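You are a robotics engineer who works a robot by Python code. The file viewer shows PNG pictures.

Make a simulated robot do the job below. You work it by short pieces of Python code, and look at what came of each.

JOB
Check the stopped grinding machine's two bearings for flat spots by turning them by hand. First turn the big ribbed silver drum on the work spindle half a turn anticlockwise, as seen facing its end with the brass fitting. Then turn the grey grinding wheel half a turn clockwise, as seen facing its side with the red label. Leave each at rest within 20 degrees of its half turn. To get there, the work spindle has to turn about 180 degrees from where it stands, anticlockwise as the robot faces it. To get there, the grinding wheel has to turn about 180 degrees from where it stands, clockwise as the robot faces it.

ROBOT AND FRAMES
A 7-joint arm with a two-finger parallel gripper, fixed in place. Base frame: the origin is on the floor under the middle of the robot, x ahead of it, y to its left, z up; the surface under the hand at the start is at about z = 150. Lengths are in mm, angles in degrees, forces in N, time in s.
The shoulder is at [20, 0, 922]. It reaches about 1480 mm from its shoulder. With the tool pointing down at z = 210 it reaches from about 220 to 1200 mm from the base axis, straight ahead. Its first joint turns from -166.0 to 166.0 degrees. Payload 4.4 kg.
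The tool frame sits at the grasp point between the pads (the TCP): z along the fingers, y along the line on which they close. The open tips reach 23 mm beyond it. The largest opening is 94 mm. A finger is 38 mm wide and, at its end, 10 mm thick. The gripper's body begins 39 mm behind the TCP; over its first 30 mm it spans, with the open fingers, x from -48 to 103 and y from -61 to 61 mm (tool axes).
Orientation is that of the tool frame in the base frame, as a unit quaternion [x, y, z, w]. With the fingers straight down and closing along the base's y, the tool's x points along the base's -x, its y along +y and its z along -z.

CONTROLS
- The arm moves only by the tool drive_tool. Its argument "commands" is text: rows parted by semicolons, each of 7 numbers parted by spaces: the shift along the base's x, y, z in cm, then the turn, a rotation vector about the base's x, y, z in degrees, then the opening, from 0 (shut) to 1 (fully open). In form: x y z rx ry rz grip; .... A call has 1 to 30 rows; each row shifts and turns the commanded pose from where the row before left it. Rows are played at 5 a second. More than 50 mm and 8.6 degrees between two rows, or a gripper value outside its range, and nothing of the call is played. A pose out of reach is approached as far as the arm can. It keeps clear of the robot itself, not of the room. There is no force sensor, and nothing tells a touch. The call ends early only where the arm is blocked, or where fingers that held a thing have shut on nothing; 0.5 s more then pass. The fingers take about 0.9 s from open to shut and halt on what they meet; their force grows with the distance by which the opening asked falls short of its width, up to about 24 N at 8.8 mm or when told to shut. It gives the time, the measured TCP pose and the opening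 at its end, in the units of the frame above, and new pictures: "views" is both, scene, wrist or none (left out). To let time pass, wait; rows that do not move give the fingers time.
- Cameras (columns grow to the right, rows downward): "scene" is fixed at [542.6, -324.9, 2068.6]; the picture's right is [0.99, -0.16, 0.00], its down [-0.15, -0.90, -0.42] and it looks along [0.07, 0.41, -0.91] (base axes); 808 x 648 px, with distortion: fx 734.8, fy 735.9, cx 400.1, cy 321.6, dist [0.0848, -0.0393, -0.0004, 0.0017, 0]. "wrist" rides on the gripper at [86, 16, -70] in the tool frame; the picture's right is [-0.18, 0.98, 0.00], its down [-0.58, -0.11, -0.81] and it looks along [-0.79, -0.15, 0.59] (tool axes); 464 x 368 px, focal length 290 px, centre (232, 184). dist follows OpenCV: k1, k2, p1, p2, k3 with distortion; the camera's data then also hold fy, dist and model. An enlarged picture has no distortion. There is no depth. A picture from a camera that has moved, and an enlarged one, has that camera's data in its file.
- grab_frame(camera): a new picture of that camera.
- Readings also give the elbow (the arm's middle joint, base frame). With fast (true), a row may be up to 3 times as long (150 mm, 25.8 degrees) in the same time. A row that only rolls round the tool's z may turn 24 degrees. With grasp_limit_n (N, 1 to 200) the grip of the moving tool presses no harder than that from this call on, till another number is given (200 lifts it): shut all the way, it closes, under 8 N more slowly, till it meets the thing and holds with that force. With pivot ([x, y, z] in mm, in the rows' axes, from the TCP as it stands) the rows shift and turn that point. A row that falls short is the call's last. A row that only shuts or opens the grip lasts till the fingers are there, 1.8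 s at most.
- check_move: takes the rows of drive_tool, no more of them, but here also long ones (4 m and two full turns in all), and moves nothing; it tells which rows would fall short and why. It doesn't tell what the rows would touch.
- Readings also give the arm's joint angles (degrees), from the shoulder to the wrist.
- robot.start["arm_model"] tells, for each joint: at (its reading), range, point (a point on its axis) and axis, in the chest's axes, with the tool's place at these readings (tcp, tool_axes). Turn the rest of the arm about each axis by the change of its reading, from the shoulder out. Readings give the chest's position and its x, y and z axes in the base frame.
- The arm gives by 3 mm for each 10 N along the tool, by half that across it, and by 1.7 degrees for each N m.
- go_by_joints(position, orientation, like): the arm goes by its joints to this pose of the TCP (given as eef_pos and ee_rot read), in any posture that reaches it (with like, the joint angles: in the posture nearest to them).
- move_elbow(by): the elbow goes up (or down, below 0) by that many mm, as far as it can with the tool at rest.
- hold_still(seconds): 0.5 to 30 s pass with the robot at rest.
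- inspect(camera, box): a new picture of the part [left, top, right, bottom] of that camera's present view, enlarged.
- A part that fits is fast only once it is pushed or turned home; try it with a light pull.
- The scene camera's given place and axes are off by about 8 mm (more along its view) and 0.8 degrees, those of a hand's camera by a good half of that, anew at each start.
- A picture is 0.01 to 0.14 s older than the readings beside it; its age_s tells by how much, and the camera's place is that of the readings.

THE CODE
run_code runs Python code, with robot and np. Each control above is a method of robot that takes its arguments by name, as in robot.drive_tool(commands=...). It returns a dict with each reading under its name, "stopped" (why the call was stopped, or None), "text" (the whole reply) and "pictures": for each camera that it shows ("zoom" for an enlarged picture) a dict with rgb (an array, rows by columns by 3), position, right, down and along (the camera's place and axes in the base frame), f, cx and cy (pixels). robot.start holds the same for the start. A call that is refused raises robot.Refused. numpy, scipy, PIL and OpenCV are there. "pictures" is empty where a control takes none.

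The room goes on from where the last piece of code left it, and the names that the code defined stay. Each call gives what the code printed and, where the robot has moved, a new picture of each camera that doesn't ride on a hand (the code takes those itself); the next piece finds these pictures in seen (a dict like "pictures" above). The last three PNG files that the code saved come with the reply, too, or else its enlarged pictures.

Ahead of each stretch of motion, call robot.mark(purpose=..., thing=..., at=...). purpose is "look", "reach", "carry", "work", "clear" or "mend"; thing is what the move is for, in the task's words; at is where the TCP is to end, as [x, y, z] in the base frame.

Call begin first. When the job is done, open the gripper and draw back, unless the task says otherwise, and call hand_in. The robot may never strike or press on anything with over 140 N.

Request:
begin()

```text
The code runs in /workdir/runs/start0.
time_s: 0.0
eef_pos: [447.4, -410.8, 1246.1]
ee_rot: [0.001, 1.0, 0.0, 0.0]
gripper_width: 93.7
joint angles: [43.9, -11.8, 13.3, 108.5, 0.0, 70.0, -43.9]
elbow: [12.6, 7.1, 1588.7]
chest position: [0.0, 0.3, 922.0]
chest axes: [[1.0, 0.0, 0.0], [0.0, 1.0, 0.0], [0.0, 0.0, 1.0]]
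at 0 s; pictures: scene
```

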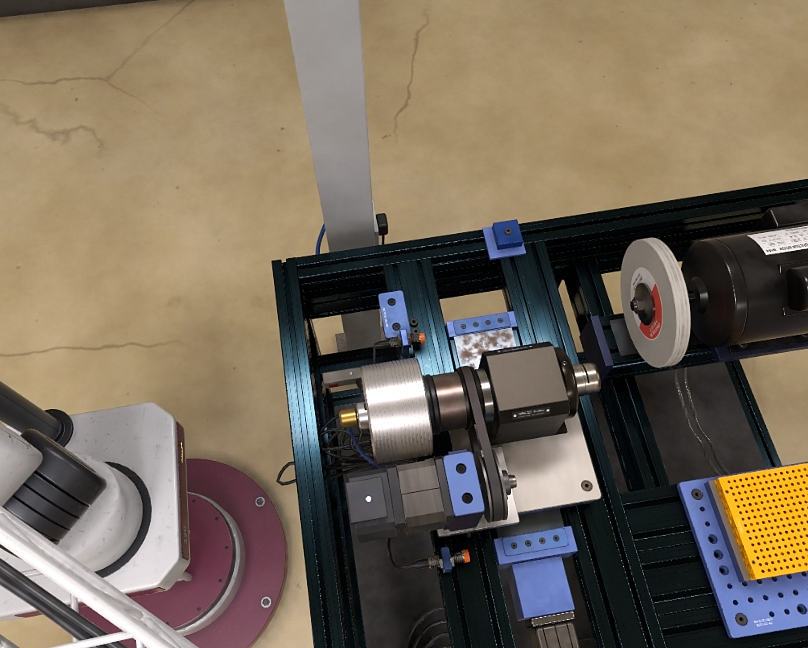

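```python
from PIL import Image
import json
print(robot.start.keys())
print(robot.start['text'])
print(robot.start['arm_model'])
for k,v in robot.start['pictures'].items():
    print(k,{a:b for a,b in v.items() if a!='rgb'})
def save(p,name):
    Image.fromarray(p['rgb']).save(name)
w=robot.grab_frame(camera='wrist')
print({a:b for a,b in w['pictures']['wrist'].items() if a!='rgb'})
save(w['pictures']['wrist'],'w0.png'); W0=w['pictures']['wrist']
z=robot.inspect(camera='scene',box=[310,330,490,490]); Z1=z['pictures']['zoom']; save(Z1,'z1.png')
print({a:b for a,b in Z1.items() if a!='rgb'},Z1['rgb'].shape)
z=robot.inspect(camera='scene',box=[580,220,760,380]); Z2=z['pictures']['zoom']; save(Z2,'z2.png')
print({a:b for a,b in Z2.items() if a!='rgb'})
```

```text
dict_keys(['stopped', 'text', 'time_s', 'eef_pos', 'ee_rot', 'gripper_width', 'joint angles', 'elbow', 'chest position', 'chest axes', 'pictures', 'arm_model'])
time_s: 0.0
eef_pos: [447.4, -410.8, 1246.1]
ee_rot: [0.001, 1.0, 0.0, 0.0]
gripper_width: 93.7
joint angles: [43.9, -11.8, 13.3, 108.5, 0.0, 70.0, -43.9]
elbow: [12.6, 7.1, 1588.7]
chest position: [0.0, 0.3, 922.0]
chest axes: [[1.0, 0.0, 0.0], [0.0, 1.0, 0.0], [0.0, 0.0, 1.0]]
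{'at': [43.86, -11.81, 13.28, 108.5, 0.0, 70.02, -43.86], 'range': [[-164.0, 164.0], [-84.0, 118.0], [-26.0, 95.0], [2.0, 147.0], [-164.0, 164.0], [-115.0, 115.0], [-172.0, 172.0]], 'point': [[20.0, 0.0, -221.9], [20.0, 0.0, 0.0], [-29.9, 47.9, 330.8], [11.7, 8.0, 667.5], [159.0, -133.6, 645.3], [446.6, -409.9, 500.4], [446.6, -409.9, 430.4]], 'axis': [[0.0, 0.0, -1.0], [0.6929, 0.721, 0.0], [0.6929, 0.721, 0.0], [0.6929, 0.721, 0.0], [0.6777, -0.6512, -0.3415], [0.6929, 0.7211, -0.0001], [0.0, -0.0001, -1.0]], 'slides': [False, False, False, False, False, False, False], 'tcp': [446.6, -410.0, 323.4], 'tool_axes': [[-1.0, -0.0001, 0.0], [-0.0001, 1.0, -0.0001], [0.0, -0.0001, -1.0]]}
scene {'position': array([ 542.6, -324.9, 2068.6]), 'right': array([ 0.9865, -0.1636,  0.    ]), 'down': array([-0.1487, -0.8963, -0.4178]), 'along': array([ 0.0684,  0.4121, -0.9086]), 'f': 734.8, 'cx': 400.1, 'cy': 321.6, 'fy': 735.9, 'dist': array([ 0.0848, -0.0393, -0.0004,  0.0017,  0.    ]), 'model': 'radial', 'age_s': 0.021}
wrist {'position': array([ 360.7, -393.1, 1316. ]), 'right': array([ 1.842e-01,  9.829e-01, -3.000e-04]), 'down': array([ 0.5815, -0.1086,  0.8063]), 'along': array([ 0.7924, -0.1488, -0.5916]), 'f': 290.4, 'cx': 232.0, 'cy': 184.0, 'age_s': 0.035}
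{'position': array([ 360.7, -393.1, 1316. ]), 'right': array([ 1.842e-01,  9.829e-01, -3.000e-04]), 'down': array([ 0.5815, -0.1086,  0.8063]), 'along': array([ 0.7924, -0.1488, -0.5916]), 'f': 290.4, 'cx': 232.0, 'cy': 184.0, 'age_s': 0.035}
{'position': array([ 542.6, -324.9, 2068.6]), 'right': array([ 0.9865, -0.1636,  0.    ]), 'down': array([-0.1487, -0.8963, -0.4178]), 'along': array([ 0.0684,  0.4121, -0.9086]), 'f': 2991.2, 'cx': 404.5, 'cy': -34.1, 'age_s': 0.021} (648, 808, 3)
{'position': array([ 542.6, -324.9, 2068.6]), 'right': array([ 0.9865, -0.1636,  0.    ]), 'down': array([-0.1487, -0.8963, -0.4178]), 'along': array([ 0.0684,  0.4121, -0.9086]), 'f': 3000.3, 'cx': -680.7, 'cy': 411.0, 'age_s': 0.021}
at 0 s; pictures: w0.png, z1.png, z2.png
```

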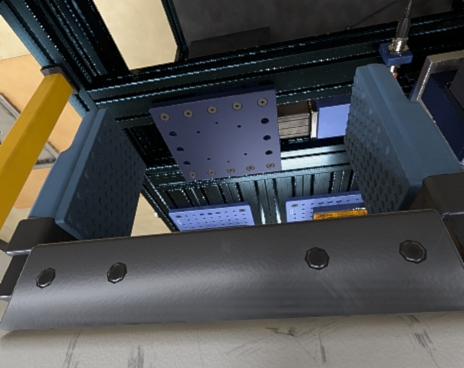

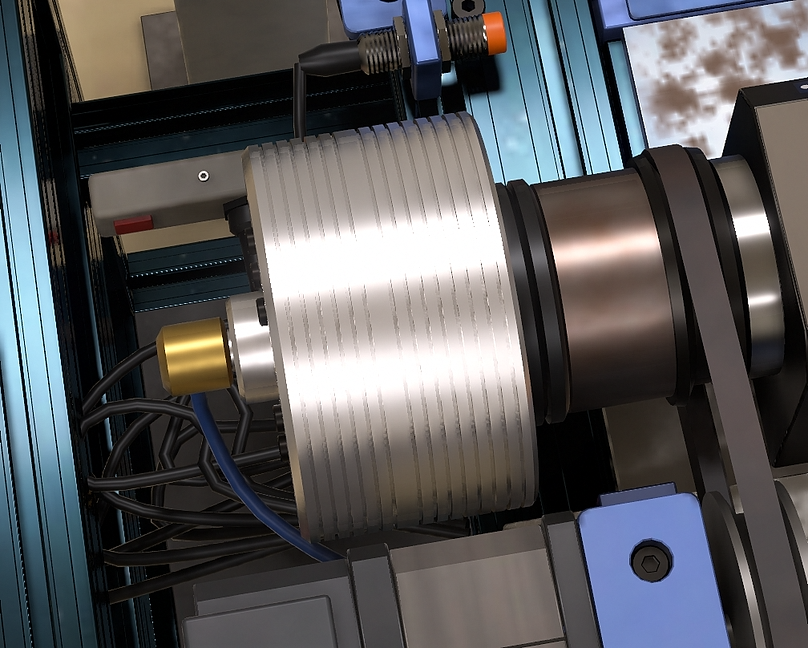

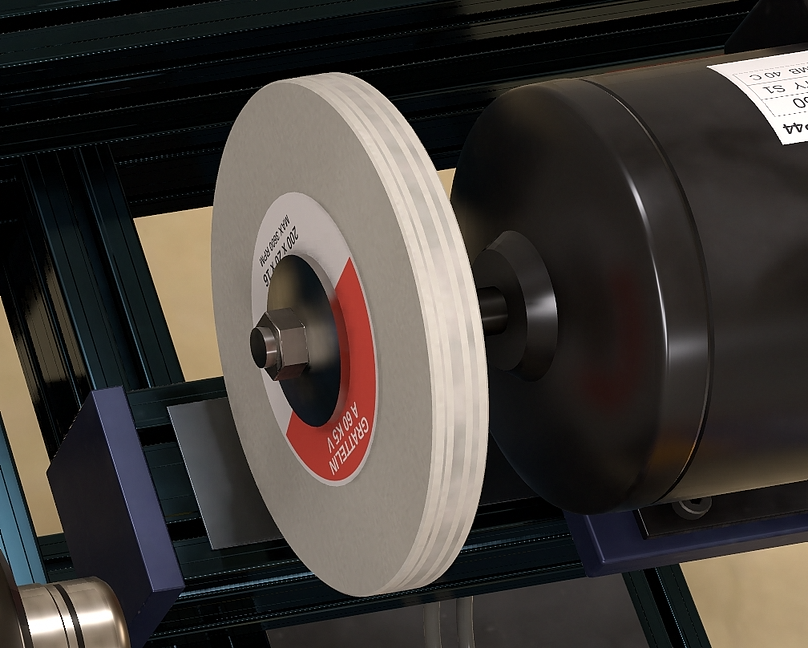

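```python
S0=robot.start['pictures']['scene']
def zoom(box,name,cam='scene'):
    z=robot.inspect(camera=cam,box=box)['pictures']['zoom']; save(z,name); return z
Z3=zoom([270,250,630,590],'z3.png')
Z4=zoom([480,160,808,460],'z4.png')
Z5=zoom([310,360,410,470],'z5.png')
```

```text
at 0 s; pictures: z3.png, z4.png, z5.png
```

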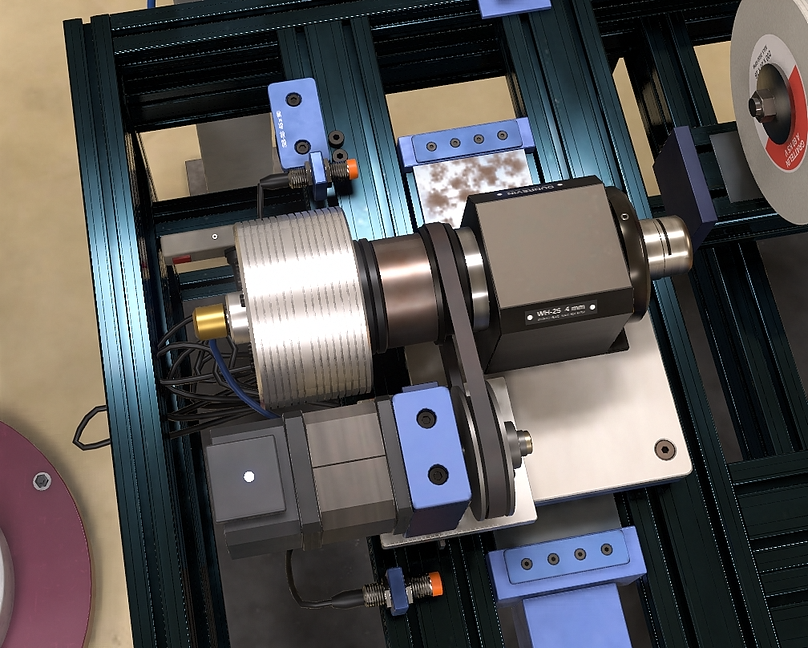

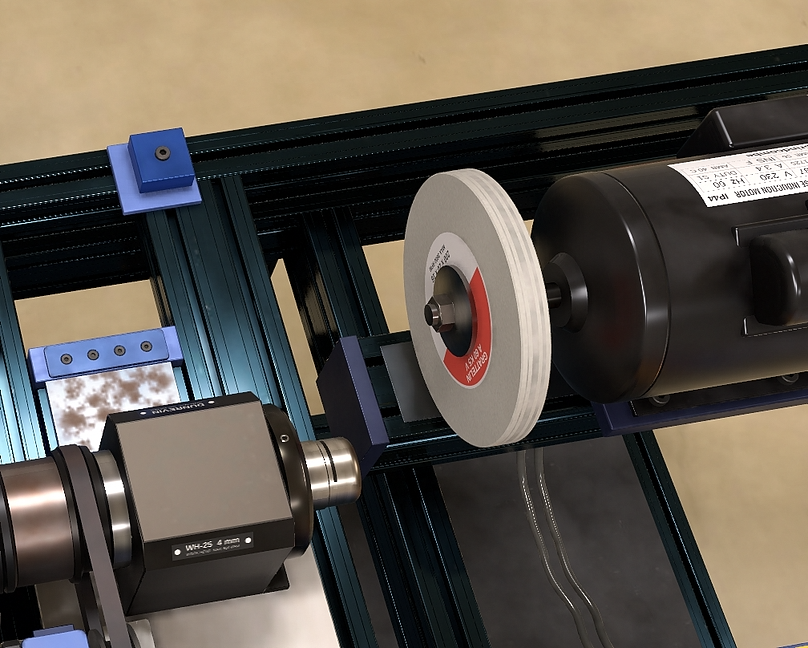

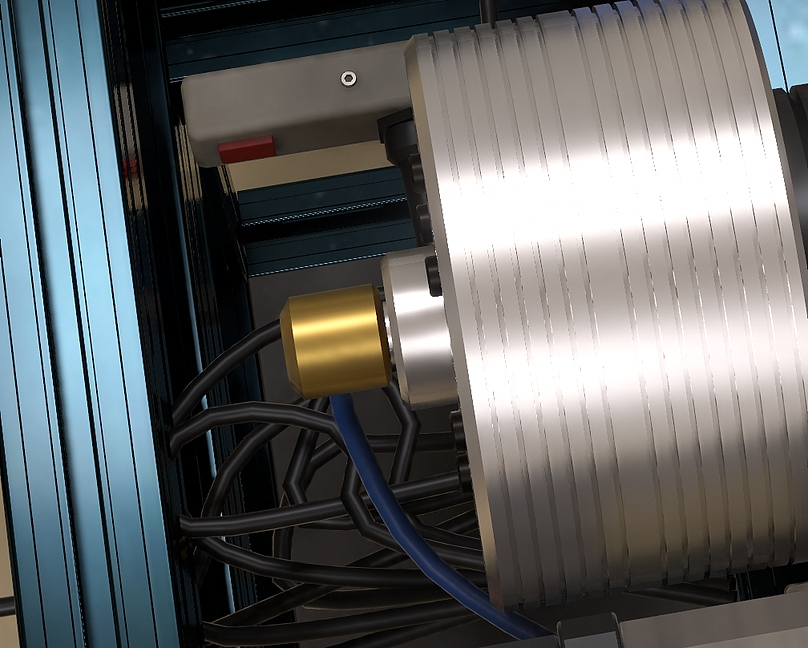

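```python
import cv2
from scipy.optimize import least_squares
from scipy.spatial.transform import Rotation as Rot
def proj(p,P):
    P=np.atleast_2d(np.array(P,float)); d=P-p['position']
    x=d@p['right']/(d@p['along']); y=d@p['down']/(d@p['along'])
    if 'dist' in p and p['dist'] is not None:
        k1,k2,p1,p2,k3=p['dist']; r2=x*x+y*y; k=1+k1*r2+k2*r2*r2+k3*r2**3
        x,y=x*k+2*p1*x*y+p2*(r2+2*x*x), y*k+p1*(r2+2*y*y)+2*p2*x*y
    return np.c_[p['f']*x+p['cx'],p.get('fy',p['f'])*y+p['cy']]
def ray(p,uv):
    u,v=uv
    x=(u-p['cx'])/p['f']; y=(v-p['cy'])/p.get('fy',p['f'])
    if 'dist' in p and p['dist'] is not None:
        x,y=cv2.undistortPoints(np.array([[[x,y]]],float),np.eye(3),np.array(p['dist']))[0,0]
    d=x*p['right']+y*p['down']+p['along']; return d/np.linalg.norm(d)
def hit(p,uv,ax,val):
    d=ray(p,uv); t=(val-p['position'][ax])/d[ax]; return p['position']+t*d
im=Z2['rgb'].astype(int)
hsv=cv2.cvtColor(Z2['rgb'],cv2.COLOR_RGB2HSV)
m=((hsv[...,2]>115)&(hsv[...,1]<60)).astype(np.uint8)
m=cv2.morphologyEx(m,cv2.MORPH_OPEN,np.ones((5,5)))
cs,_=cv2.findContours(m,cv2.RETR_EXTERNAL,cv2.CHAIN_APPROX_NONE)
c=max(cs,key=cv2.contourArea)[:,0].astype(float)
def circ(C,R,yaw=0,n=360):
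    t=np.linspace(0,2*np.pi,n,endpoint=False)
    e=np.array([-np.sin(yaw),np.cos(yaw),0])
    return np.array(C)+R*np.outer(np.cos(t),e)+R*np.outer(np.sin(t),[0,0,1])
def res(q,fixyaw=False):
    yaw=0 if fixyaw else q[4]
    a=np.array([np.cos(yaw),np.sin(yaw),0])
    pts=np.r_[proj(Z2,circ(q[:3],100,yaw)),proj(Z2,circ(q[:3]+a*q[3],100,yaw))].astype(np.float32)
    h=cv2.convexHull(pts)
    return np.array([cv2.pointPolygonTest(h,(float(u),float(v)),True) for u,v in c[::4]])
C0=hit(Z2,(310,340),2,950)
for fy in (True,False):
    r=least_squares(res,np.r_[C0,20,0.001],loss='soft_l1',diff_step=1e-3,args=(fy,),x_scale=[1,1,1,1,.01])
    print(r.x,np.degrees(r.x[4]),np.median(abs(r.fun)))
o=Z2['rgb'].copy()
for u,v in c: o[int(v),int(u)]=[0,255,0]
for u,v in proj(Z2,circ(r.x[:3],100,r.x[4])): cv2.circle(o,(int(u),int(v)),1,(255,0,0))
Image.fromarray(o).save('o.png')
for z in (900,950,1000):
    print(z,[hit(Z1,uv,2,z).round(0) for uv in [(160,360),(245,147),(303,538),(470,113),(540,505),(540,182),(568,412),(230,297),(243,403)]])
```

```text
[1.00313060e+03 1.13092445e+02 1.03198587e+03 1.92979279e+01
 1.00000000e-03] 0.057295779513082325 0.49971376755253105
[1.00323624e+03 1.12923719e+02 1.03225065e+03 1.87976286e+01
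 6.82249021e-03] 0.3908998945467108 0.2646543928594457
900 [array([504.,  48., 900.]), array([551., 134., 900.]), array([550., -34., 900.]), array([647., 133., 900.]), array([645., -36., 900.]), array([670.,  98., 900.]), array([663.,  -1., 900.]), array([536.,  70., 900.]), array([535.,  25., 900.])]
950 [array([506.,  32., 950.]), array([551., 114., 950.]), array([550., -46., 950.]), array([642., 114., 950.]), array([641., -48., 950.]), array([665.,  80., 950.]), array([658., -14., 950.]), array([536.,  53., 950.]), array([535.,  10., 950.])]
1000 [array([ 507.,   16., 1000.]), array([ 550.,   95., 1000.]), array([ 550.,  -59., 1000.]), array([ 638.,   94., 1000.]), array([ 636.,  -61., 1000.]), array([ 659.,   62., 1000.]), array([ 653.,  -28., 1000.]), array([ 536.,   36., 1000.]), array([ 535.,   -5., 1000.])]
at 0 s; pictures: o.png
```

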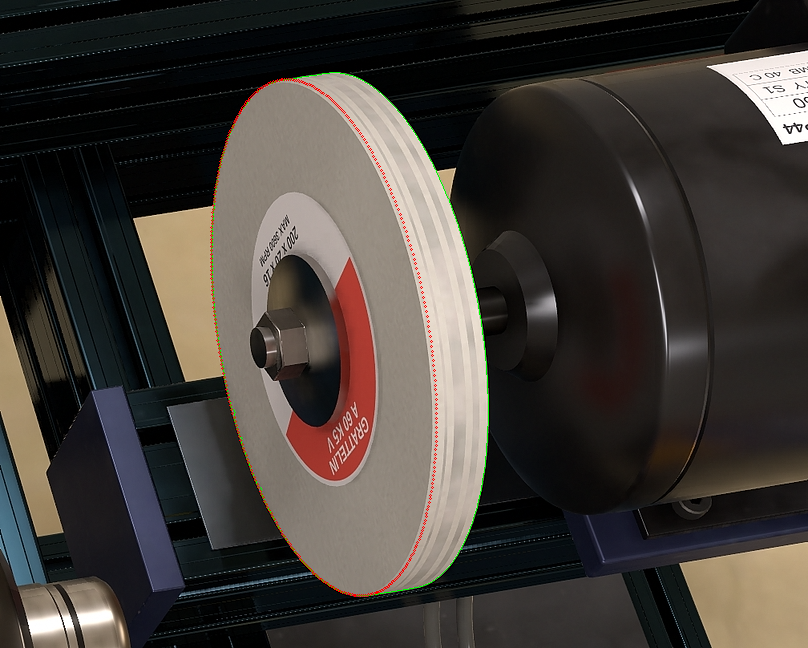

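```python
Z6=zoom([520,325,620,425],'z6.png')
Z7=zoom([280,180,440,380],'z7.png')
Z8=zoom([330,420,540,580],'z8.png')
for z in (0,20,800,850,900):
    print(z,[hit(S0,uv,2,z).round(0) for uv in [(347,348),(336,334),(273,261),(350,250),(808,180)]])
```

```text
0 [array([524., 553.,   0.]), array([497., 604.,   0.]), array([330., 891.,   0.]), array([580., 891.,   0.]), array([2112.,  900.,    0.])]
20 [array([524., 544.,  20.]), array([498., 595.,  20.]), array([333., 879.,  20.]), array([580., 880.,  20.]), array([2096.,  888.,   20.])]
800 [array([531., 213., 800.]), array([515., 245., 800.]), array([413., 421., 800.]), array([565., 421., 800.]), array([1505.,  426.,  800.])]
850 [array([532., 192., 850.]), array([516., 222., 850.]), array([418., 391., 850.]), array([565., 392., 850.]), array([1467.,  397.,  850.])]
900 [array([532., 171., 900.]), array([517., 200., 900.]), array([423., 362., 900.]), array([564., 362., 900.]), array([1429.,  367.,  900.])]
at 0 s; pictures: z6.png, z7.png, z8.png
```

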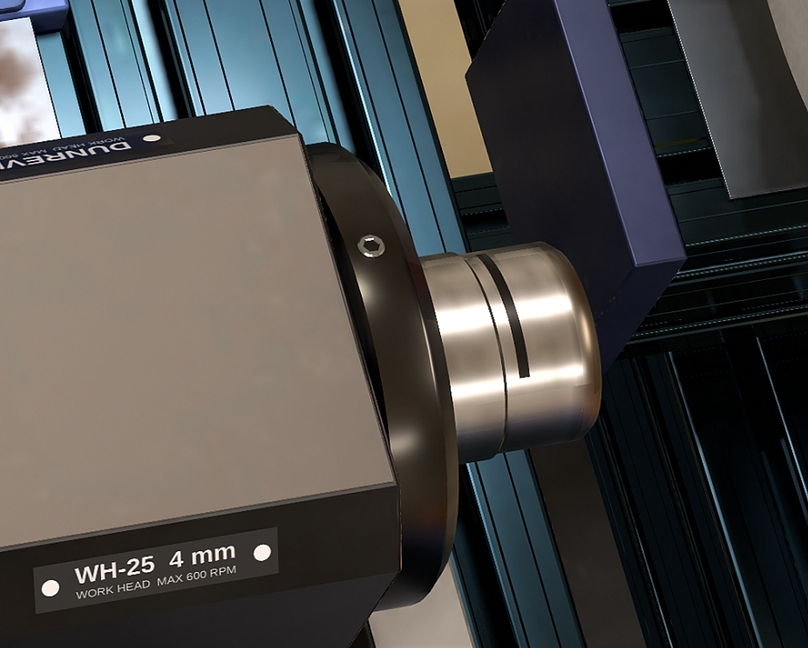

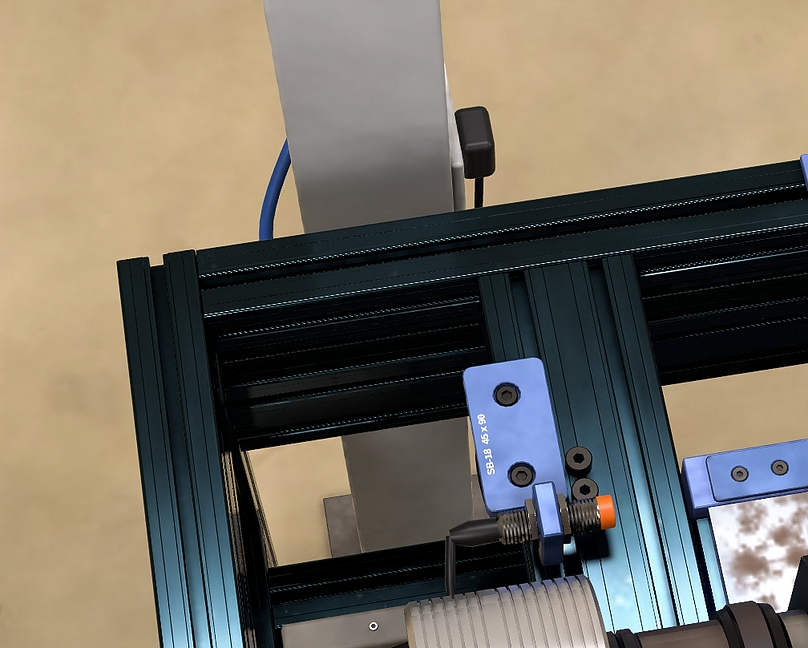

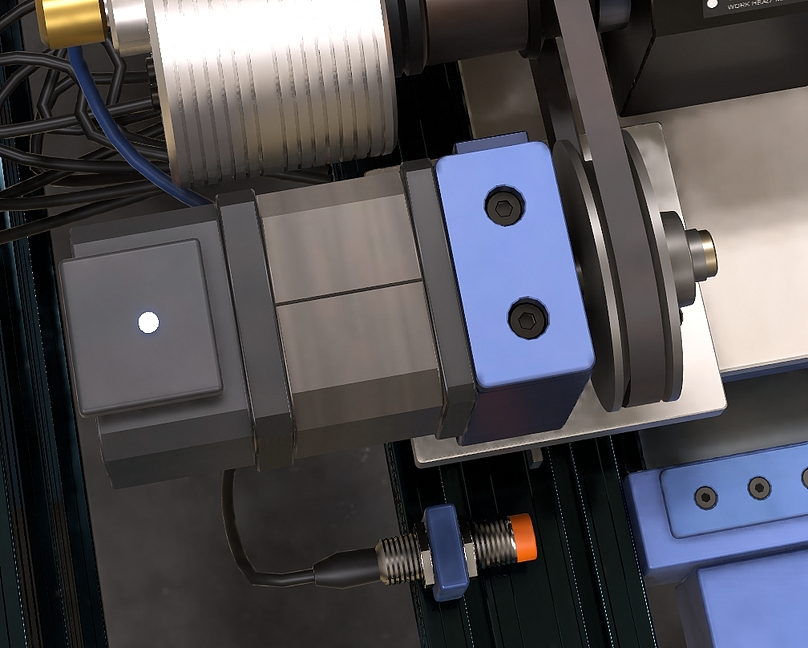

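```python
from scipy.spatial.transform import Slerp
R0=Rot.from_quat([0,1,0,0])
cur={'p':np.array(robot.start['eef_pos'],float),'R':Rot.from_quat(robot.start['ee_rot']),'g':1.0}
def rows_from(poses,start=None):
    s=start or cur; p,R=s['p'],s['R']; out=[]
    for (q,Q,g) in poses:
        d=(np.array(q)-p)/10; rv=(Q*R.inv()).as_rotvec(degrees=True)
        out.append(' '.join(f'{v:.4f}' for v in [*d,*rv,g])); p,R=np.array(q,float),Q
    return '; '.join(out)
def line(p0,Ra,p1,Rb,g,step=30,ang=7,g0=None,n=None):
    p0=np.array(p0,float);p1=np.array(p1,float)
    n=n or int(max(1,np.ceil(np.linalg.norm(p1-p0)/step),np.ceil(np.degrees((Rb*Ra.inv()).magnitude())/ang)))
    sl=Slerp([0,1],Rot.concatenate([Ra,Rb])); g0=g if g0 is None else g0
    return [(p0+(p1-p0)*i/n,sl(i/n),g0+(g-g0)*i/n) for i in range(1,n+1)]
def play(poses,**kw):
    r=robot.drive_tool(commands=rows_from(poses),**kw)
    print(r['text'])
    if r['stopped'] is None:
        cur.update(p=np.array(poses[-1][0],float),R=poses[-1][1],g=poses[-1][2])
    else:
        print('STOPPED',r['stopped']); cur.update(p=np.array(r['eef_pos'],float),R=Rot.from_quat(r['ee_rot']))
    print('err',(np.array(r['eef_pos'])-cur['p']).round(1),(Rot.from_quat(r['ee_rot'])*cur['R'].inv()).as_rotvec(degrees=True).round(2))
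    return r
Rs=cur['R']
CAM={k:Rs.inv().apply(W0[k]) for k in ('right','down','along')}; CAM['position']=Rs.inv().apply(W0['position']-cur['p'])
def wcam(p,R):
    d={k:R.apply(CAM[k]) for k in ('right','down','along')}; d['position']=np.array(p)+R.apply(CAM['position']); d.update(f=290.4,cx=232,cy=184); return d
Rv=Rot.from_euler('z',90,degrees=True)*R0
def Rt(a): return Rot.from_euler('x',-a,degrees=True)*Rv   # a>0: hand on +y side
def onarc(C,r,a): return np.array(C,float)+r*np.array([0,np.sin(np.radians(a)),np.cos(np.radians(a))])
Cd=np.array([592,6,1032.])
pre=onarc(Cd,190,-20)
L=line(cur['p'],cur['R'],pre,Rt(-20),1,n=12)
tiles=[]
for p,R,g in L[3:]:
    c_=wcam(p,R); o=W0['rgb'].copy()
    for x,col in ((550,(255,0,0)),(634,(0,255,0))):
        for u,v in proj(c_,circ([x,6,1032],71)): cv2.circle(o,(int(u),int(v)),1,col)
    tiles.append(o); print(p.round(0))
Image.fromarray(np.vstack([np.hstack(tiles[i:i+3]) for i in (0,3,6)])).save('o.png')
print(robot.check_move(commands=rows_from(L))['text'])
```

```text
[ 496. -294. 1234.]
[ 508. -264. 1231.]
[ 520. -235. 1228.]
[ 532. -206. 1225.]
[ 544. -176. 1222.]
[ 556. -147. 1219.]
[ 568. -118. 1216.]
[ 580.  -88. 1214.]
[ 592.  -59. 1211.]
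every row is in reach
at 0 s; pictures: scene, o.png
```

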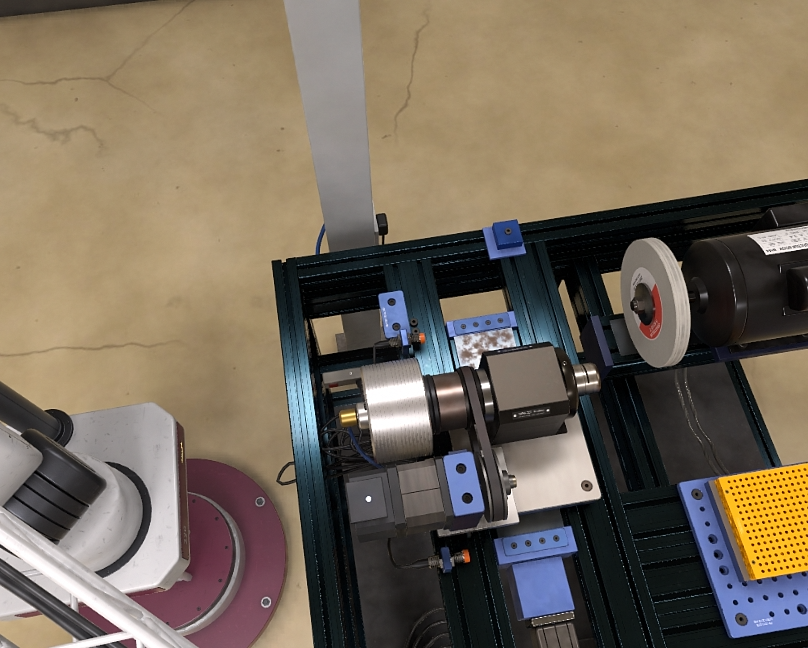

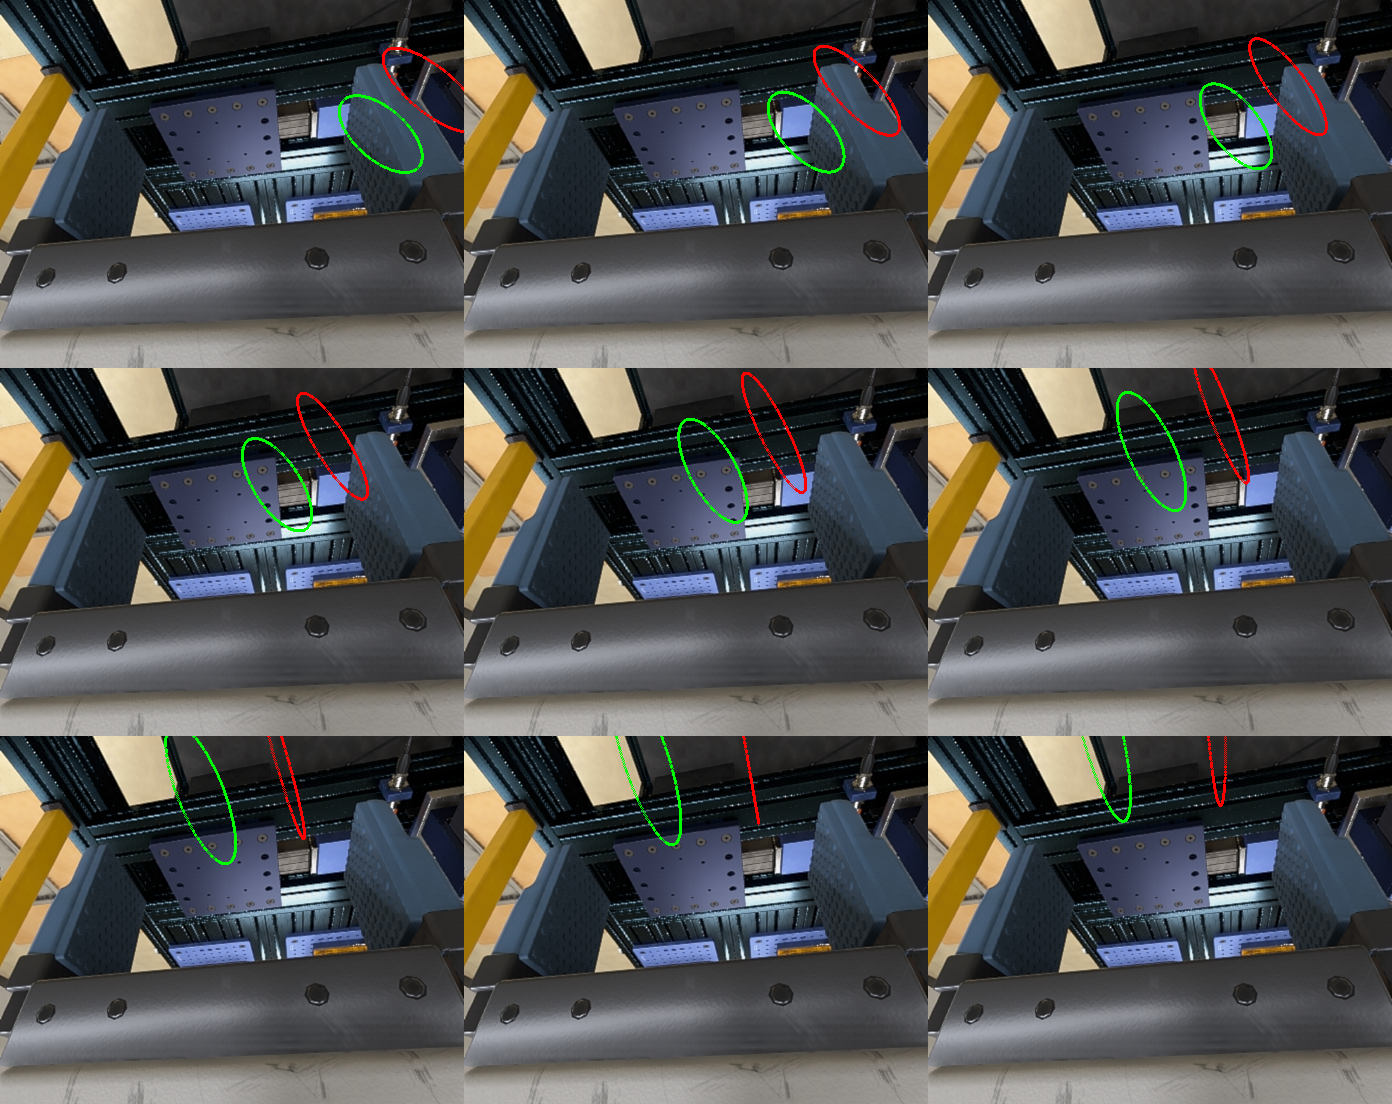

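```python
robot.mark(purpose='reach',thing='big ribbed silver drum',at=[592,-20,1105])
r=play(L[:7],views='wrist')
W1=r['pictures']['wrist']
W1a=zoom([0,0,464,368],'w1a.png','wrist')
W1b=zoom([190,0,400,180],'w1b.png','wrist')
W1c=zoom([280,20,400,140],'w1c.png','wrist')
```

```text
time_s: 1.9
eef_pos: [531.1, -204.6, 1226.5]
ee_rot: [-0.438, 0.893, 0.074, 0.077]
gripper_width: 93.7
joint angles: [25.7, -15.4, 15.0, 112.4, 13.1, 69.9, -82.7]
elbow: [-17.4, 21.6, 1586.5]
joints allow a turn about the tool's z of: [250.0, -90.0]
chest position: [0.0, 0.3, 922.0]
chest axes: [[1.0, 0.0, 0.0], [0.0, 1.0, 0.0], [0.0, 0.0, 1.0]]
err [-0.6  1.   1.1] [-0.32 -0.16  0.14]
at 2 s; pictures: scene, w1a.png, w1b.png, w1c.png
```

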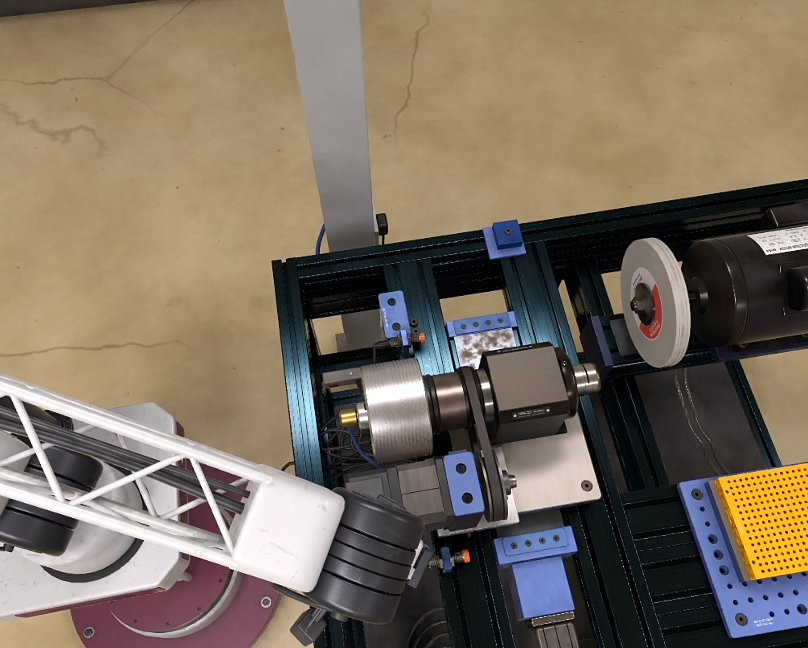

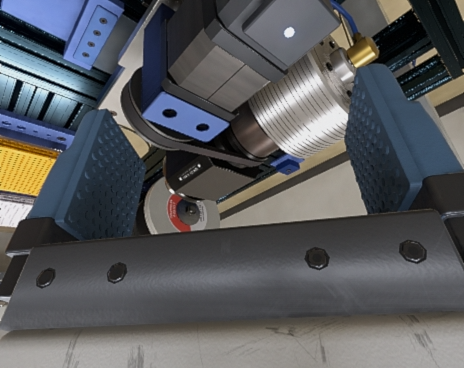

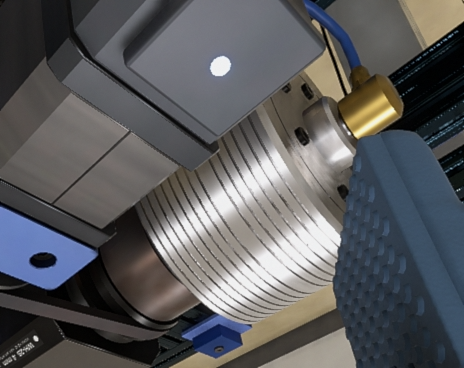

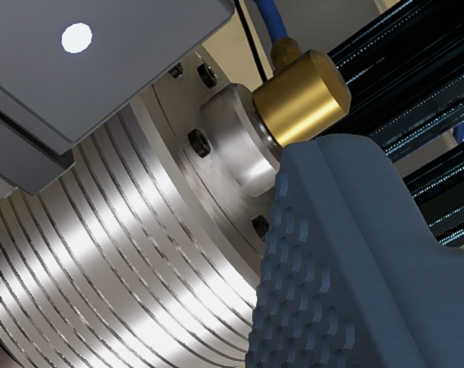

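```python
def tri(*obs):
    A=np.zeros((3,3));b=np.zeros(3)
    for p,uv in obs:
        d=ray(p,uv);M=np.eye(3)-np.outer(d,d);A+=M;b+=M@p['position']
    X=np.linalg.solve(A,b)
    return X.round(1),[round(float(np.linalg.norm(np.cross(X-p['position'],ray(p,uv)))),1) for p,uv in obs]
print('dot',tri((Z8,(148.5,322)),(W1c,(77,38))))
print('screwA',tri((Z8,(504,205)),(W1b,(43,260))))
print('screwB',tri((Z8,(528,318)),(W1a,(169.5,113))))
print('brass',tri((Z5,(340,340)),(W1c,(300,100))))
print('drum screw',tri((Z5,(433,275)),(W1c,(261,227))))
print('nut',tri((Z2,(259,348)),(W1a,(188,209))))
def up(p,name,k=2): Image.fromarray(p['rgb']).resize((p['rgb'].shape[1]*k,p['rgb'].shape[0]*k),Image.LANCZOS).save(name)
W1d=robot.inspect(camera='wrist',box=[135,150,235,240])['pictures']['zoom'];up(W1d,'a.png')
W1e=robot.inspect(camera='wrist',box=[220,70,340,180])['pictures']['zoom'];up(W1e,'b.png')
up(W1c,'c.png')
```

```text
dot (array([ 532.4, -124.7, 1082. ]), [0.9, 0.9])
screwA (array([ 662.8, -107.4, 1084.2]), [1.9, 1.9])
screwB (array([ 663.3, -147.8, 1083.7]), [2.5, 2.5])
brass (array([ 519.4,    9.4, 1021. ]), [2.4, 2.4])
drum screw (array([ 545.6,    8.6, 1062.2]), [1.4, 1.4])
nut (array([ 985.2,  105. , 1031.7]), [8.6, 8.6])
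at 2 s; pictures: a.png, b.png, c.png
```

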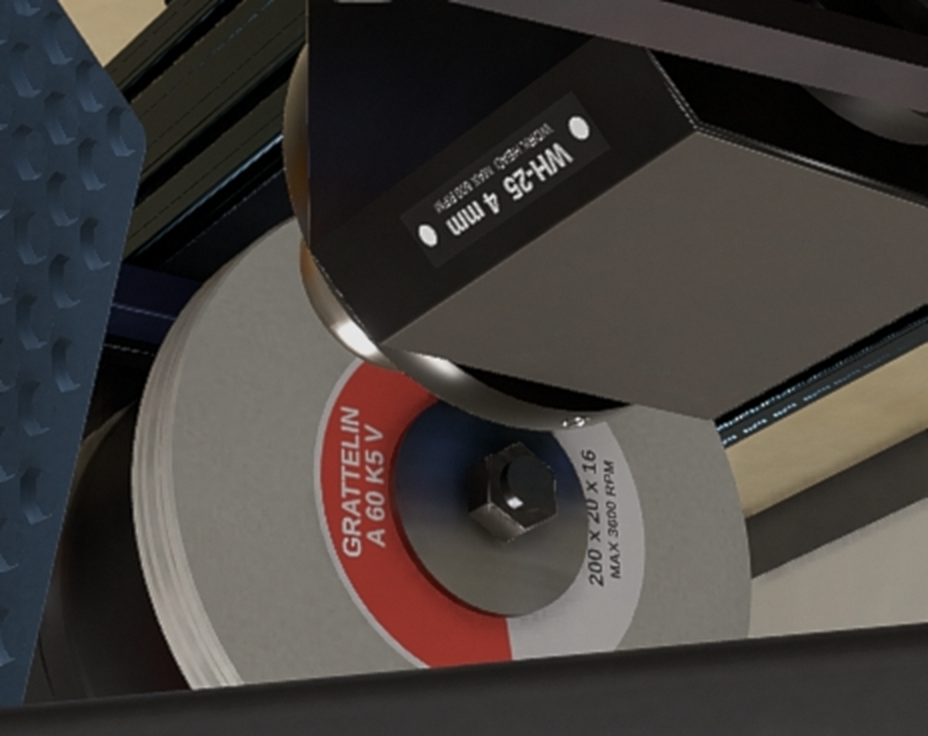

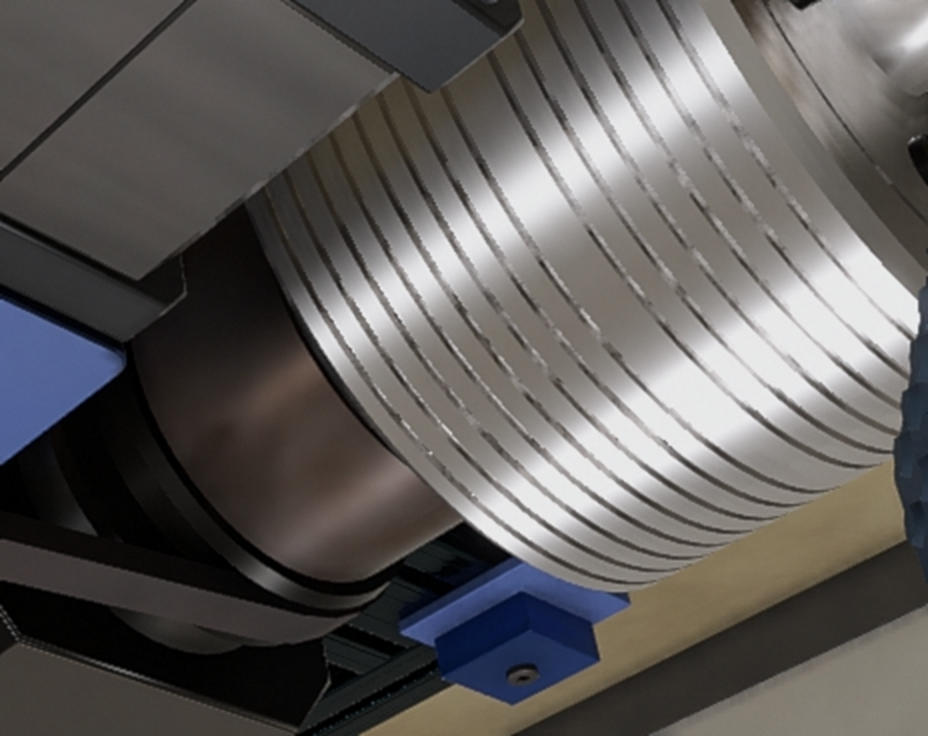

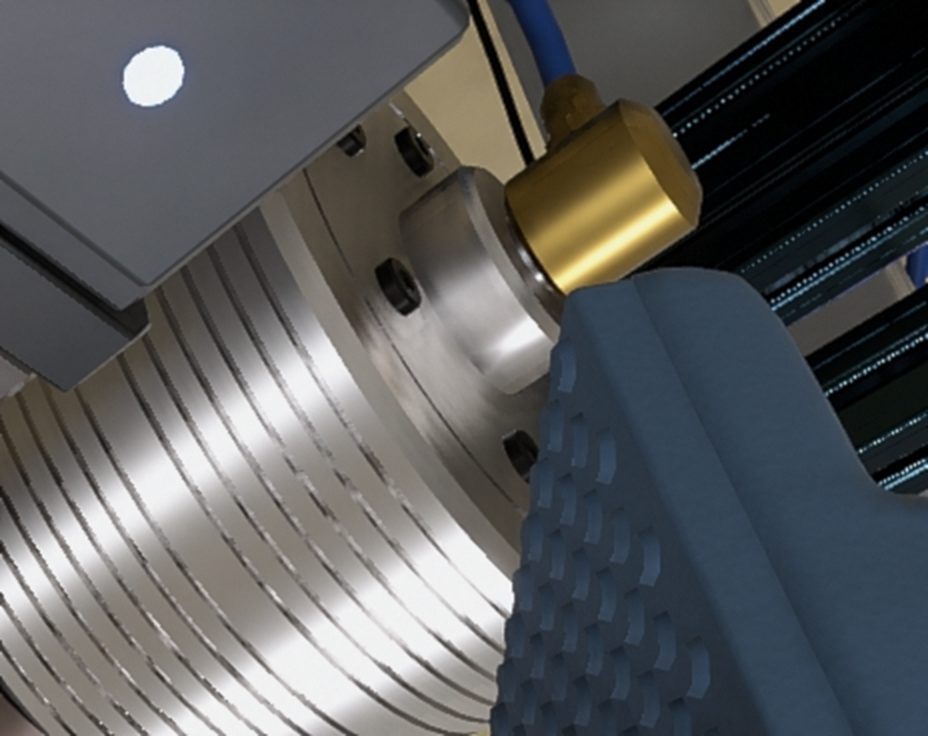

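```python
Z9=zoom([470,205,550,275],'z9.png')
W1f=robot.inspect(camera='wrist',box=[130,70,250,170])['pictures']['zoom'];up(W1f,'a.png')
W1g=robot.inspect(camera='wrist',box=[40,0,150,90])['pictures']['zoom'];up(W1g,'b.png')
```

```text
at 2 s; pictures: z9.png, a.png, b.png
```

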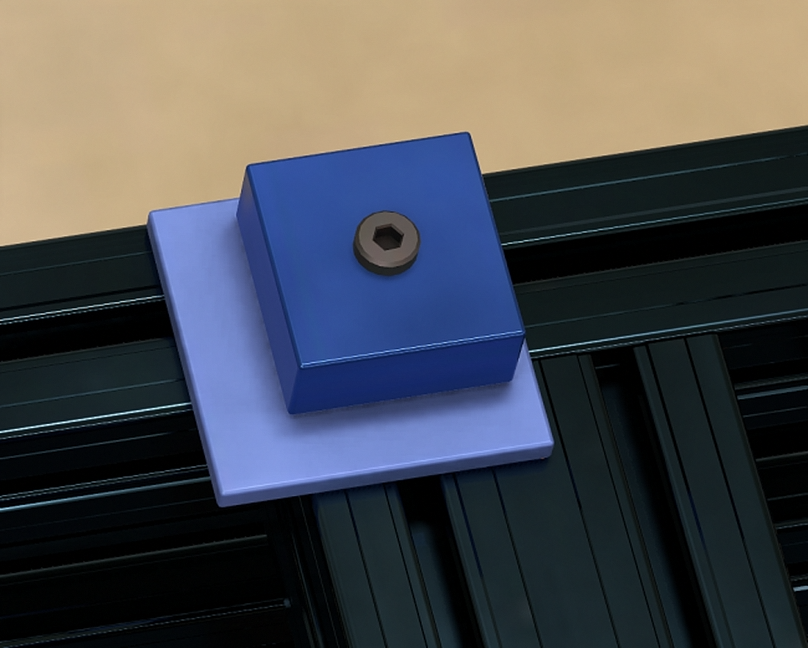

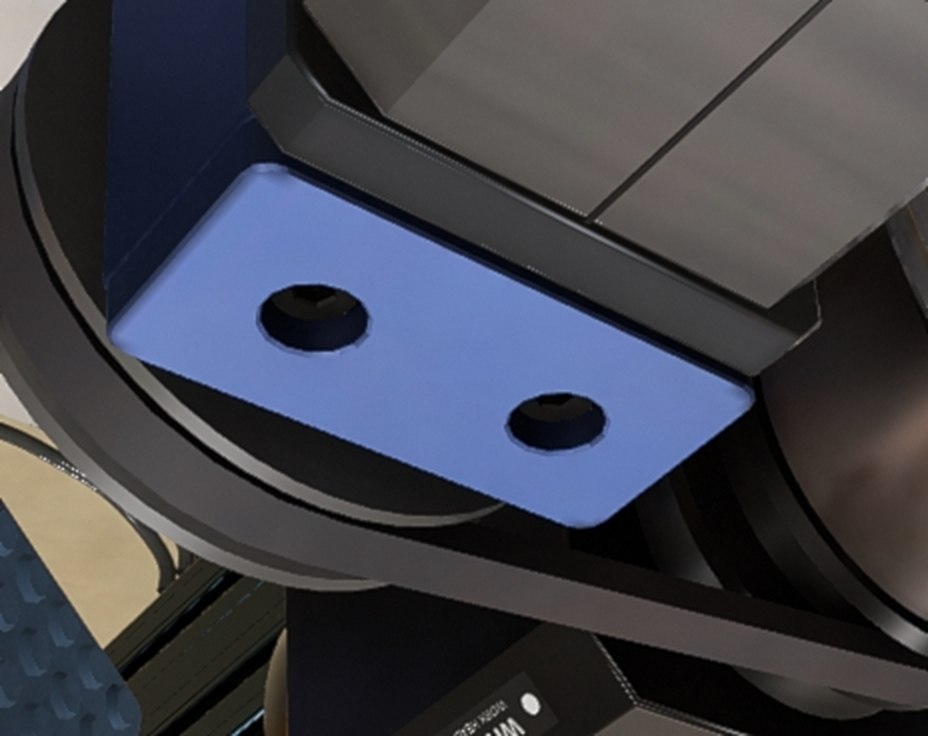

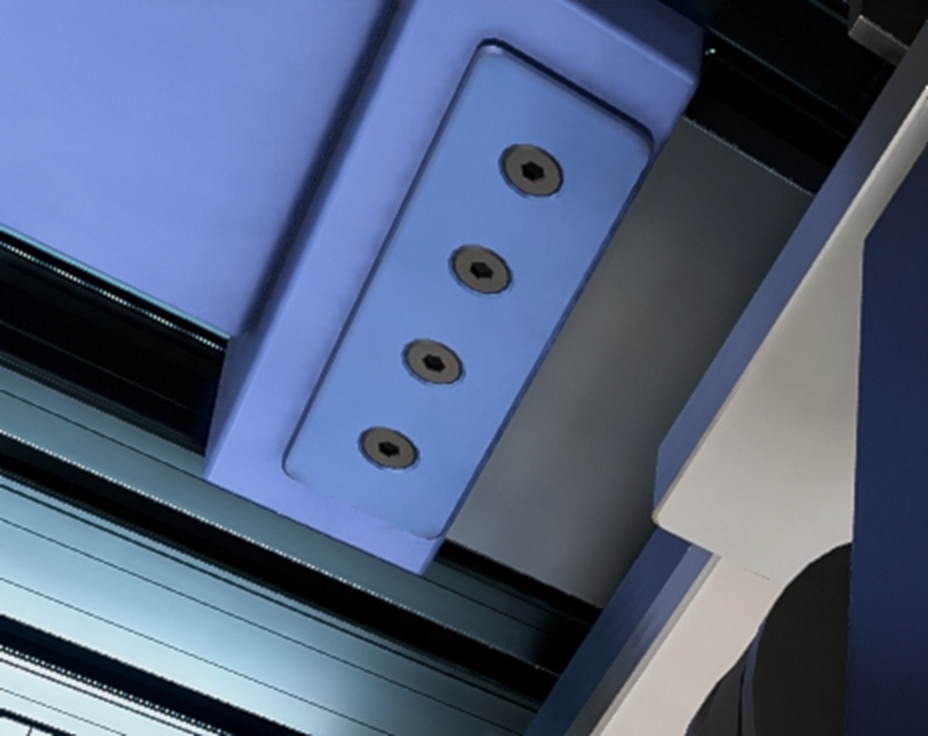

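```python
R1=Rot.from_quat(r['ee_rot'])
def tag(p):
    # tool rotation of a wrist picture
    M=np.c_[p['right'],p['down'],p['along']]@np.linalg.inv(np.c_[CAM['right'],CAM['down'],CAM['along']]); return Rot.from_matrix(M)
def isw(p): return p['position'][2]<2000
def adj(p,q):
    d={k:v for k,v in p.items() if k!='rgb'}
    if isw(p):
        T=tag(p); dR=Rot.from_rotvec(T.apply(q[9:12]),degrees=True); dp=T.apply(q[6:9])
    else: dR=Rot.from_rotvec(q[3:6],degrees=True); dp=q[:3]
    for k in ('right','down','along'): d[k]=dR.apply(p[k])
    d['position']=p['position']+dp; return d
h=lambda u,v:(u/2,v/2)
F={'dot':[(Z8,(148.5,322)),(W1c,h(154,76))],
'sA':[(Z8,(504.5,205.5)),(W1f,h(557,423))],
'sB':[(Z8,(528.5,318)),(W1f,h(314,319))],
'r1':[(Z6,(50.5,588)),(W1d,h(580,128))],
'r2':[(Z6,(262,552.5)),(W1d,h(428,235))],
'set':[(Z6,(371,246)),(W1d,h(577,421))],
'blk':[(Z9,(387,238)),(W1e,h(522,677))],
'nut':[(Z2,(258,348)),(W1d,h(528,482))],
'c1':[(Z8,(705.5,497)),(W1g,h(532,171))],
'c2':[(Z8,(759.5,488)),(W1g,h(481,269))],
'c4':[(Z3,(607,549.5)),(W1g,h(388,448))],
'hc':[(Z6,(394,484)),(W1d,h(381,345))],
'hd':[(Z6,(301,135)),(W1d,h(714,420))],
}
def bundle(F,extra=None):
    names=list(F); X0=np.array([tri(*F[n])[0] for n in names])
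    def res(v):
        q=v[:12];X=v[12:].reshape(-1,3);o=[q[:3]/7,q[3:6]/0.5,q[6:9]/3,q[9:12]/0.3]
        for n,x in zip(names,X):
            for p,uv in F[n]:
                o.append((proj(adj(p,q),x)[0]-uv)/p['f']/(0.0015 if isw(p) else 0.0005))
        if extra: o.append(extra(dict(zip(names,X))))
        return np.concatenate(o)
    s=least_squares(res,np.r_[np.zeros(12),X0.ravel()])
    print('q',s.x[:12].round(2),'rms',np.sqrt(np.mean(s.fun[12:]**2)).round(2))
    X=dict(zip(names,s.x[12:].reshape(-1,3)))
    for n in names: print(n,X[n].round(1))
    return s.x[:12],X
ex=lambda X:np.array([X['sA'][2]-X['sB'][2],X['r1'][2]-X['r2'][2],X['c1'][2]-X['c4'][2],X['hc'][2]-X['hd'][2]])/0.3
q,X=bundle(F,ex)
def dist_to_circ(p,C,R,pts):
    P=proj(p,circ(C,R,n=3000)); return np.array([np.min(np.linalg.norm(P-np.array(t),axis=1)) for t in pts])
def show(p,circs,name,k=1):
    o=np.array(Image.fromarray(p['rgb']).resize((p['rgb'].shape[1]*k,p['rgb'].shape[0]*k),Image.LANCZOS)); a=adj(p,q)
    for C,R in circs:
        for u,v in proj(a,circ(C,R,n=180))*k:
            if abs(u)<5000 and abs(v)<5000: cv2.circle(o,(int(u),int(v)),1,(255,0,0),-1)
    Image.fromarray(o).save(name)
# silhouette tangents -> axis
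sil=[(Z1,(275,141)),(Z1,(360,128)),(Z1,(450,114)),(Z1,(320,540)),(Z1,(430,525)),(Z1,(520,509)),(W1e,h(700,555)),(W1e,h(800,508)),(W1e,h(870,474))]
silb=[(Z5,(300,295)),(Z5,(365,285)),(Z5,(310,397)),(Z5,(380,388)),(W1c,h(600,111)),(W1c,h(525,167)),(W1c,h(660,254))]
def rs(v):
    o=[]
    for S,R in ((sil,v[2]),(silb,v[3])):
        for p,uv in S:
            a=adj(p,q);d=ray(a,uv);n=np.cross(d,[1,0,0]);n/=np.linalg.norm(n)
            o.append(abs((np.array([0,v[0],v[1]])-a['position'])@n)-R)
    return o
s=least_squares(rs,[9,1021,72,12]);print(s.x,np.round(s.fun,1))
yc,zc,Rd=s.x[:3]
def hitcyl(p,uv,R,yc_=None,zc_=None):
    a=adj(p,q);d=ray(a,uv);o=a['position'][1:]-[yc if yc_ is None else yc_,zc if zc_ is None else zc_];A=d[1:]@d[1:];B=o@d[1:];D=B*B-A*(o@o-R*R)
    t=(-B-np.sqrt(max(D,0)))/A;return (a['position']+t*d).round(1)
print('near end',[hitcyl(Z1,uv,Rd-2) for uv in [(253,230),(274,350),(292,470)]],[hitcyl(W1c,h(*uv),Rd-2) for uv in [(350,318),(440,460)]])
print('far end',[hitcyl(Z1,uv,Rd) for uv in [(498,200),(519,320),(535,430)]],[hitcyl(W1e,h(*uv),Rd) for uv in [(300,315),(400,455),(500,548)]])
show(Z1,[([548,yc,zc],Rd),([633,yc,zc],Rd)],'a.png');show(W1b,[([548,yc,zc],Rd),([633,yc,zc],Rd)],'b.png',2)
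```

```text
q [-4.55 -2.68  0.25 -0.28  0.16 -0.14 -0.88 -0.37  0.2  -0.1  -0.01 -0.05] rms 0.3
dot [ 526.5 -135.9 1098.4]
sA [ 654.  -116.3 1094.1]
sB [ 654.3 -155.5 1094.1]
r1 [ 744.9  -52.6 1077. ]
r2 [ 791.8  -52.5 1077. ]
set [ 829.8    8.5 1088.3]
blk [841.  322.6 935.8]
nut [ 971.1  100.3 1036.7]
c1 [ 729.5 -203.9  918.1]
c2 [ 751.1 -203.9  917.9]
c4 [ 794.4 -203.9  918.1]
hc [ 821.4  -44.5 1085.5]
hd [ 821.7   38.1 1085.5]
[  -4.48582611 1036.12172911   71.5543841    12.73178905] [ 0.1  0.  -0.1 -0.7  0.5  0.1 -0.8  0.1  0.6 -0.1 -0.2 -0.4  0.2  0.2
  0.   0.3]
near end [array([ 541.7,   15.8, 1102.7]), array([ 542.4,  -27.2, 1101.9]), array([ 542.3,  -61.7, 1075.6])] [array([ 540.9,  -61. , 1076.7]), array([ 541.3,  -42.1, 1094.6])]
far end [array([ 625.7,   11.4, 1105.9]), array([ 625.3,  -30.8, 1102.7]), array([ 625.8,  -62.4, 1078.1])] [array([ 624.2,  -63.7, 1076.2]), array([ 624.2,  -43. , 1096.4]), array([ 624.4,  -18.2, 1106.3])]
at 2 s; pictures: a.png, b.png
```

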